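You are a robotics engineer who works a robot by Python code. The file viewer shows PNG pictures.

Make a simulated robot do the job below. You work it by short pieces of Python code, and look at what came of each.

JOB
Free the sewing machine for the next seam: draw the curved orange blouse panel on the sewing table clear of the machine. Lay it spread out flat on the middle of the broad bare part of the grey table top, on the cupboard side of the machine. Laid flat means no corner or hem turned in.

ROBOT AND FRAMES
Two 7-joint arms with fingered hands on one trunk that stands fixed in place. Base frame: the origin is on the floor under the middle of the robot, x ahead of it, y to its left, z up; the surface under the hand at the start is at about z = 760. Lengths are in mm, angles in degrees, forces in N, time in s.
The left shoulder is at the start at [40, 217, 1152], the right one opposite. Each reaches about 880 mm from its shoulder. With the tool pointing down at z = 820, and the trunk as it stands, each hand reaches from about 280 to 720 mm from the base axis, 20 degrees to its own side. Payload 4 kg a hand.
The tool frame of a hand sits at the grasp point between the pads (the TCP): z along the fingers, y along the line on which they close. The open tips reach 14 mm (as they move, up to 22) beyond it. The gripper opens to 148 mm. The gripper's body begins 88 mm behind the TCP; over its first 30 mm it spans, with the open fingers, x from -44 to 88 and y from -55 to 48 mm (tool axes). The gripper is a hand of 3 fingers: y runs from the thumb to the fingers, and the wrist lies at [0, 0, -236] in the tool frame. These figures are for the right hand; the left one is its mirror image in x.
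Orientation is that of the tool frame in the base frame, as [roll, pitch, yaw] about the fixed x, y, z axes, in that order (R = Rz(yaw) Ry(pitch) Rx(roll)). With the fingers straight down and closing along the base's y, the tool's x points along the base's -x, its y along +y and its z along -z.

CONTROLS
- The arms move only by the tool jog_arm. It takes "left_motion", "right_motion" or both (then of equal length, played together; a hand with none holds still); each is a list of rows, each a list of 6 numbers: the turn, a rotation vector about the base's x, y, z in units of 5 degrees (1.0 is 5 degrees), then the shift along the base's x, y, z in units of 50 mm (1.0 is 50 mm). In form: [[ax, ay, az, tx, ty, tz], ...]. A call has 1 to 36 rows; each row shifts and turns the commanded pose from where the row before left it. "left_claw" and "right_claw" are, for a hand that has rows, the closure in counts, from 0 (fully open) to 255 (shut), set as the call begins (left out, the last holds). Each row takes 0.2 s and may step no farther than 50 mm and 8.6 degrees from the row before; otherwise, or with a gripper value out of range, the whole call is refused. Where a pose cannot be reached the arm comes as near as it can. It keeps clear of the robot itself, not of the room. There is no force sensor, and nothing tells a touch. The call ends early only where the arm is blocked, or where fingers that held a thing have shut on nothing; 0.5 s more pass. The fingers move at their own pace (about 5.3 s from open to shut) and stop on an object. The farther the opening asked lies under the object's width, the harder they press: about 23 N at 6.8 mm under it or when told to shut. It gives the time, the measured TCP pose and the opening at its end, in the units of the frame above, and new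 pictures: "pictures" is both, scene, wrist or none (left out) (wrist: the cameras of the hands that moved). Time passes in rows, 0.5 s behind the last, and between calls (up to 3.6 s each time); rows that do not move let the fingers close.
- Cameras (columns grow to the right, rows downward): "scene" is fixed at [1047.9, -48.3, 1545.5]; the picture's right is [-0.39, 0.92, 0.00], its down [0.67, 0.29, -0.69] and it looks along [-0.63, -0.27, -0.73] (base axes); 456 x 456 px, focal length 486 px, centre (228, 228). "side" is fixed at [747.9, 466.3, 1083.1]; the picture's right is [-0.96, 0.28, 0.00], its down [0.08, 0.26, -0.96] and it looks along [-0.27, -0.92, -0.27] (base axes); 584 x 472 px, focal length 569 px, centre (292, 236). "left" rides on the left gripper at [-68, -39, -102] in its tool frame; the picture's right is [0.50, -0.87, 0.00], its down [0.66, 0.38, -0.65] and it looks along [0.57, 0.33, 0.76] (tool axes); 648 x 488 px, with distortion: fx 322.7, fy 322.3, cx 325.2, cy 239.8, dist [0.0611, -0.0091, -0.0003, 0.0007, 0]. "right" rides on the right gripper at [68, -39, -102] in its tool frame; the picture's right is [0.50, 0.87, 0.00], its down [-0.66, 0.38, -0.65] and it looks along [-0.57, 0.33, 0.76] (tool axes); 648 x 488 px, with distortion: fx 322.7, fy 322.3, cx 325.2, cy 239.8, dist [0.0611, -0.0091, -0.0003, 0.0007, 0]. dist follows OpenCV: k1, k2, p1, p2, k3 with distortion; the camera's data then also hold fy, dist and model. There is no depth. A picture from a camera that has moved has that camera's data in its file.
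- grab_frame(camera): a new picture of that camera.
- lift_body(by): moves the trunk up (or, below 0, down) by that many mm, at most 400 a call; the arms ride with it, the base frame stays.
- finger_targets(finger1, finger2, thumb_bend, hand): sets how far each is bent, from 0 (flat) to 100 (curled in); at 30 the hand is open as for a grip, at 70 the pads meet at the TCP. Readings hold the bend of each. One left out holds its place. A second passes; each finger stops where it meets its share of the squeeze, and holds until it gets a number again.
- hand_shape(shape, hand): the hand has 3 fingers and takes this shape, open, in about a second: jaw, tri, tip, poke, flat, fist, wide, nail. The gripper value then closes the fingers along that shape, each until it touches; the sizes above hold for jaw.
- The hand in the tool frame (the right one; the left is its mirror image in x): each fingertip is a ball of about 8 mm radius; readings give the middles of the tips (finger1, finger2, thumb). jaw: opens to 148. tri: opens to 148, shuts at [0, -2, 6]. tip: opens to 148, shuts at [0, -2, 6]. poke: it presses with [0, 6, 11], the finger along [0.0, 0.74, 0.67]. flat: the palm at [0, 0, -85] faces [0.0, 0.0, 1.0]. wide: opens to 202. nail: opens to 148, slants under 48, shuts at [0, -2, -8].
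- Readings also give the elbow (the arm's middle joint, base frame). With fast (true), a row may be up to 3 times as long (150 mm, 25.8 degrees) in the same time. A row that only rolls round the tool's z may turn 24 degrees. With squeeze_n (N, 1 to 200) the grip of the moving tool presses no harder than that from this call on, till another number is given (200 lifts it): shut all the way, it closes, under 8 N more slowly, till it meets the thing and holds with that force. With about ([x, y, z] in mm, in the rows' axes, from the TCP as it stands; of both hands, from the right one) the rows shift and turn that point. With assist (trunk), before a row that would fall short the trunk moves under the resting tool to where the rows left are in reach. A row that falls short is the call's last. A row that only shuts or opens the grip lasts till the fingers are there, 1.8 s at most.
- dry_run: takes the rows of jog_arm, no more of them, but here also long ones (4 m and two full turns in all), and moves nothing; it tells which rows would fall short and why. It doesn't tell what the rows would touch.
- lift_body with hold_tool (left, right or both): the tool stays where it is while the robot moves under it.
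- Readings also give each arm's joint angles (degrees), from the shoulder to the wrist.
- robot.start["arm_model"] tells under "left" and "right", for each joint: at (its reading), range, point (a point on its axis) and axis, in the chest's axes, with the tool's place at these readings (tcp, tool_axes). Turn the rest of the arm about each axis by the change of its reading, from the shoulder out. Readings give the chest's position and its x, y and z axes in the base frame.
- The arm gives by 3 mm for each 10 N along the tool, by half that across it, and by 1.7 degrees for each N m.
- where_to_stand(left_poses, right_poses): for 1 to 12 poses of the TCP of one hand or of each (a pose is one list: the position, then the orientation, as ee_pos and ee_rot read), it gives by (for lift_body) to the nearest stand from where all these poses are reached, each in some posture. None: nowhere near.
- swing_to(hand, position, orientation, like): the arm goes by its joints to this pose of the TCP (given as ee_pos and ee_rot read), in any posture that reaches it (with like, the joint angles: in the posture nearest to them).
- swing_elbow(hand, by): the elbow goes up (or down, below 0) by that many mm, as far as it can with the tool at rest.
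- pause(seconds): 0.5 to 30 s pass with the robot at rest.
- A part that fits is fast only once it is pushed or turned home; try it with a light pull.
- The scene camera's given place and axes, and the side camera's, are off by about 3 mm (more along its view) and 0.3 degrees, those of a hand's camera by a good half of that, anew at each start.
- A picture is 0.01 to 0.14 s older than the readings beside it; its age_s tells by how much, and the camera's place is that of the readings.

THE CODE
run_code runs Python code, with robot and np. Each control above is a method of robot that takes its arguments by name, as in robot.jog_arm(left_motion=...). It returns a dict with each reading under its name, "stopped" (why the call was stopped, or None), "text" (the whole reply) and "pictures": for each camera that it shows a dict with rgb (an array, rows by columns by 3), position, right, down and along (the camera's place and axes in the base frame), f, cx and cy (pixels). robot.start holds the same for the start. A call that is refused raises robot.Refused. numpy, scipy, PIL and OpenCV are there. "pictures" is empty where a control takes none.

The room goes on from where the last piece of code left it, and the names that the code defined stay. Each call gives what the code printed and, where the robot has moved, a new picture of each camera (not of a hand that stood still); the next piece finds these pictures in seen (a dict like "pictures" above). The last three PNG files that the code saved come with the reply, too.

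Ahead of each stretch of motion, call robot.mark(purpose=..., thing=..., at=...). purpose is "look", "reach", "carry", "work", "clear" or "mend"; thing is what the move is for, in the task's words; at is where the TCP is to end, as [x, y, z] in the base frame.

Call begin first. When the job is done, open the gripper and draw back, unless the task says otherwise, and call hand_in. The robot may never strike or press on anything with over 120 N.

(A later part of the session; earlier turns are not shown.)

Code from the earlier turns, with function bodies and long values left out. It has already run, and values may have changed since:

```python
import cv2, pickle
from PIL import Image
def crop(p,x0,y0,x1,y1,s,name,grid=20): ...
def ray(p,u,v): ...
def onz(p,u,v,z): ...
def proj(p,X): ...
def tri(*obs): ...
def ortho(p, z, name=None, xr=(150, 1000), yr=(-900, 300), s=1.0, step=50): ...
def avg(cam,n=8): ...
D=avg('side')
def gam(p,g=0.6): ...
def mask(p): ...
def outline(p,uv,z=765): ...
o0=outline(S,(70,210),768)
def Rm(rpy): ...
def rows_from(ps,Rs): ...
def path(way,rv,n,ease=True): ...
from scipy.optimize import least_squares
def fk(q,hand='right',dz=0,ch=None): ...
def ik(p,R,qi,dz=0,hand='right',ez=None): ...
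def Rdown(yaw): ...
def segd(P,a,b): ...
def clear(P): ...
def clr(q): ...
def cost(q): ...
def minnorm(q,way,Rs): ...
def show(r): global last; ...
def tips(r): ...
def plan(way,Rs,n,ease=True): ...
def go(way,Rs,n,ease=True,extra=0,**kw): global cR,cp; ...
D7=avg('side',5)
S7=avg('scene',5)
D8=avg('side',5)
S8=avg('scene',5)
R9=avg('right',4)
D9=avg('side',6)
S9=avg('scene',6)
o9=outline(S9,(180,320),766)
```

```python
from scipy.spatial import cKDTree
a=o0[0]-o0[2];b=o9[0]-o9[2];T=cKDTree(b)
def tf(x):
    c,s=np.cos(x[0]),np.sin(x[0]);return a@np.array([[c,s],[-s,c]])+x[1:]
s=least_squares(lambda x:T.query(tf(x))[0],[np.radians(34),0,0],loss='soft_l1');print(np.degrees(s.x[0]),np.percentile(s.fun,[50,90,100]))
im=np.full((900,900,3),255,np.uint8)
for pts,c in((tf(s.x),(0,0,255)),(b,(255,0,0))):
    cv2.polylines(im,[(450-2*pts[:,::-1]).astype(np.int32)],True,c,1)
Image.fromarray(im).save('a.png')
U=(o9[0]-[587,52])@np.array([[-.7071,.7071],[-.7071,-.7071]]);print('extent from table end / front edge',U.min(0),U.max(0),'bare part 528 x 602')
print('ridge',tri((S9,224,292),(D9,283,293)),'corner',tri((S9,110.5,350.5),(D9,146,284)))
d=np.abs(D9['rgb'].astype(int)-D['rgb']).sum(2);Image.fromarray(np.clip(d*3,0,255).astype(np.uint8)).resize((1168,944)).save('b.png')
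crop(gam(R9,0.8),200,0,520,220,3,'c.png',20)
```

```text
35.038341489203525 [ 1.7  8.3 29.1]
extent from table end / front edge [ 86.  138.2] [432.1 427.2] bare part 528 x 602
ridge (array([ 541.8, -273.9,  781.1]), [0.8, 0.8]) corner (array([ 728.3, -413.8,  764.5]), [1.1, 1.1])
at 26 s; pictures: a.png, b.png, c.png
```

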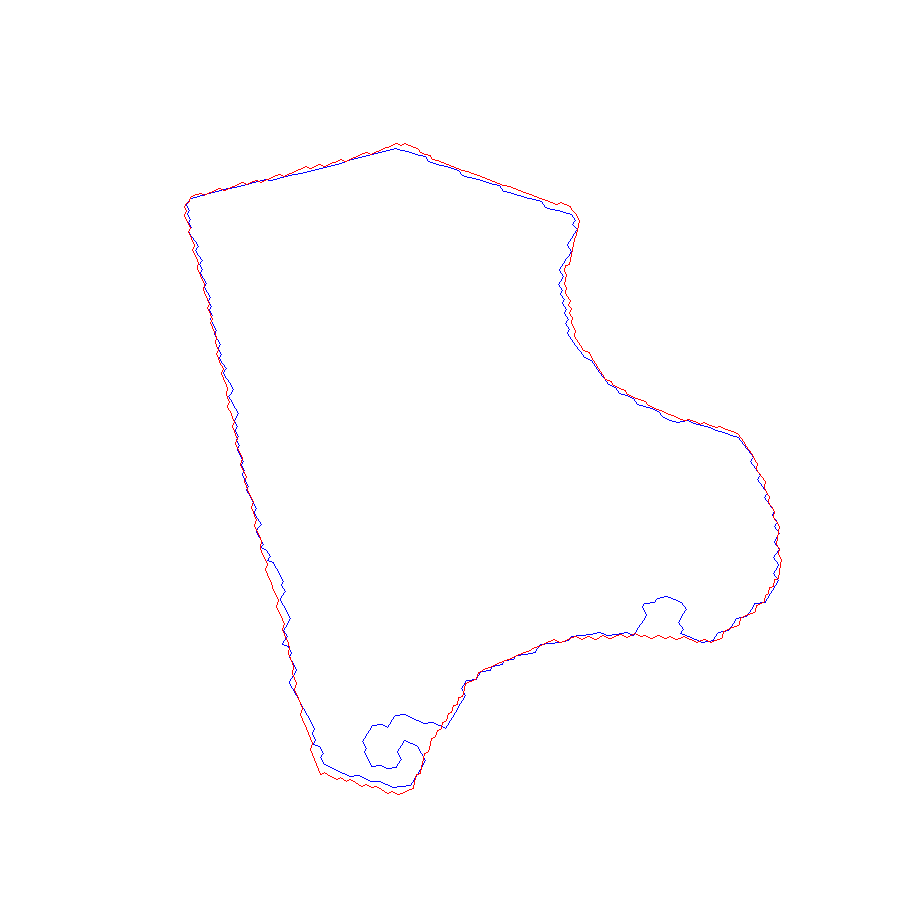

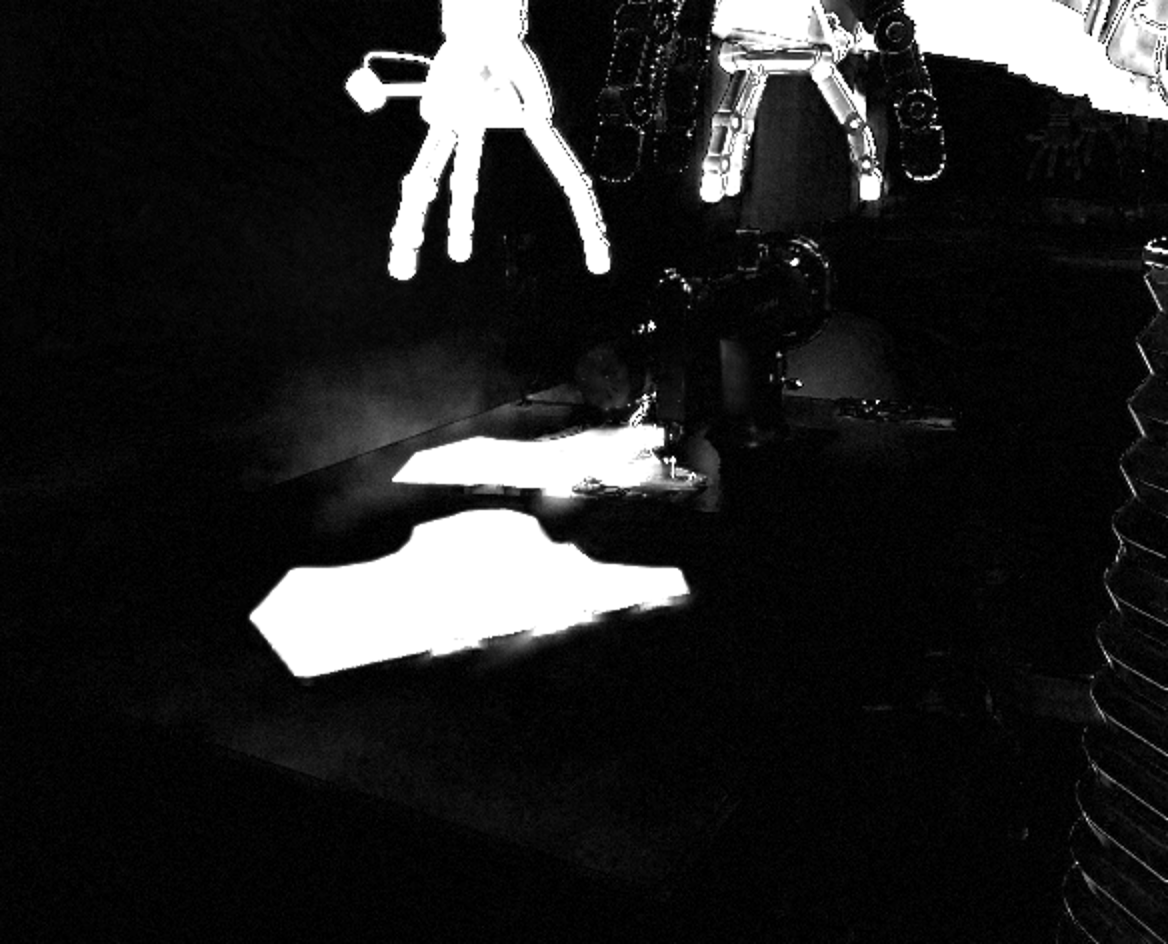

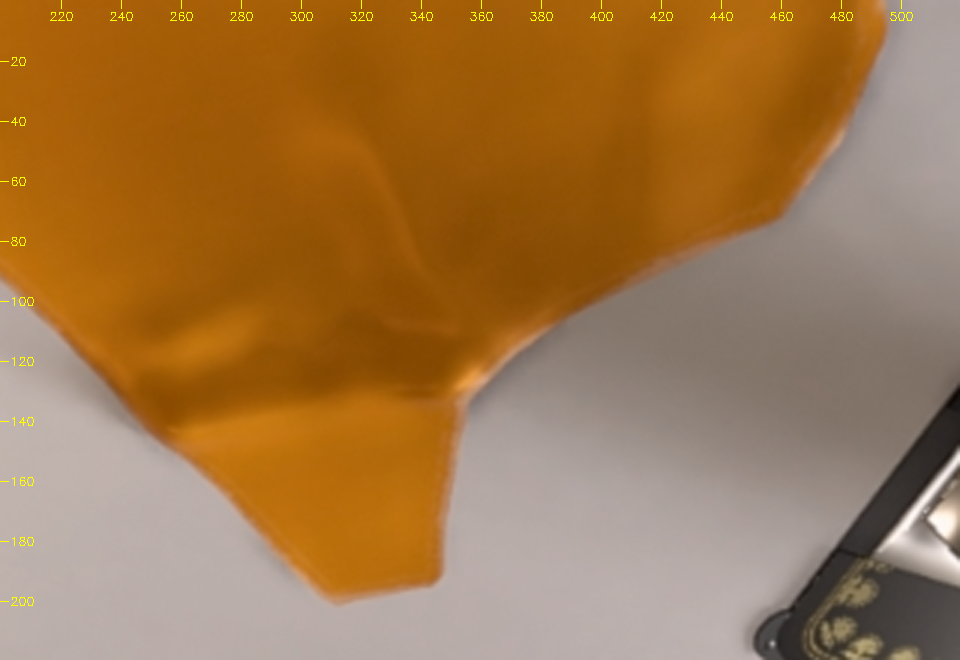

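Request:
hand_in()

```text
Handed in.
```

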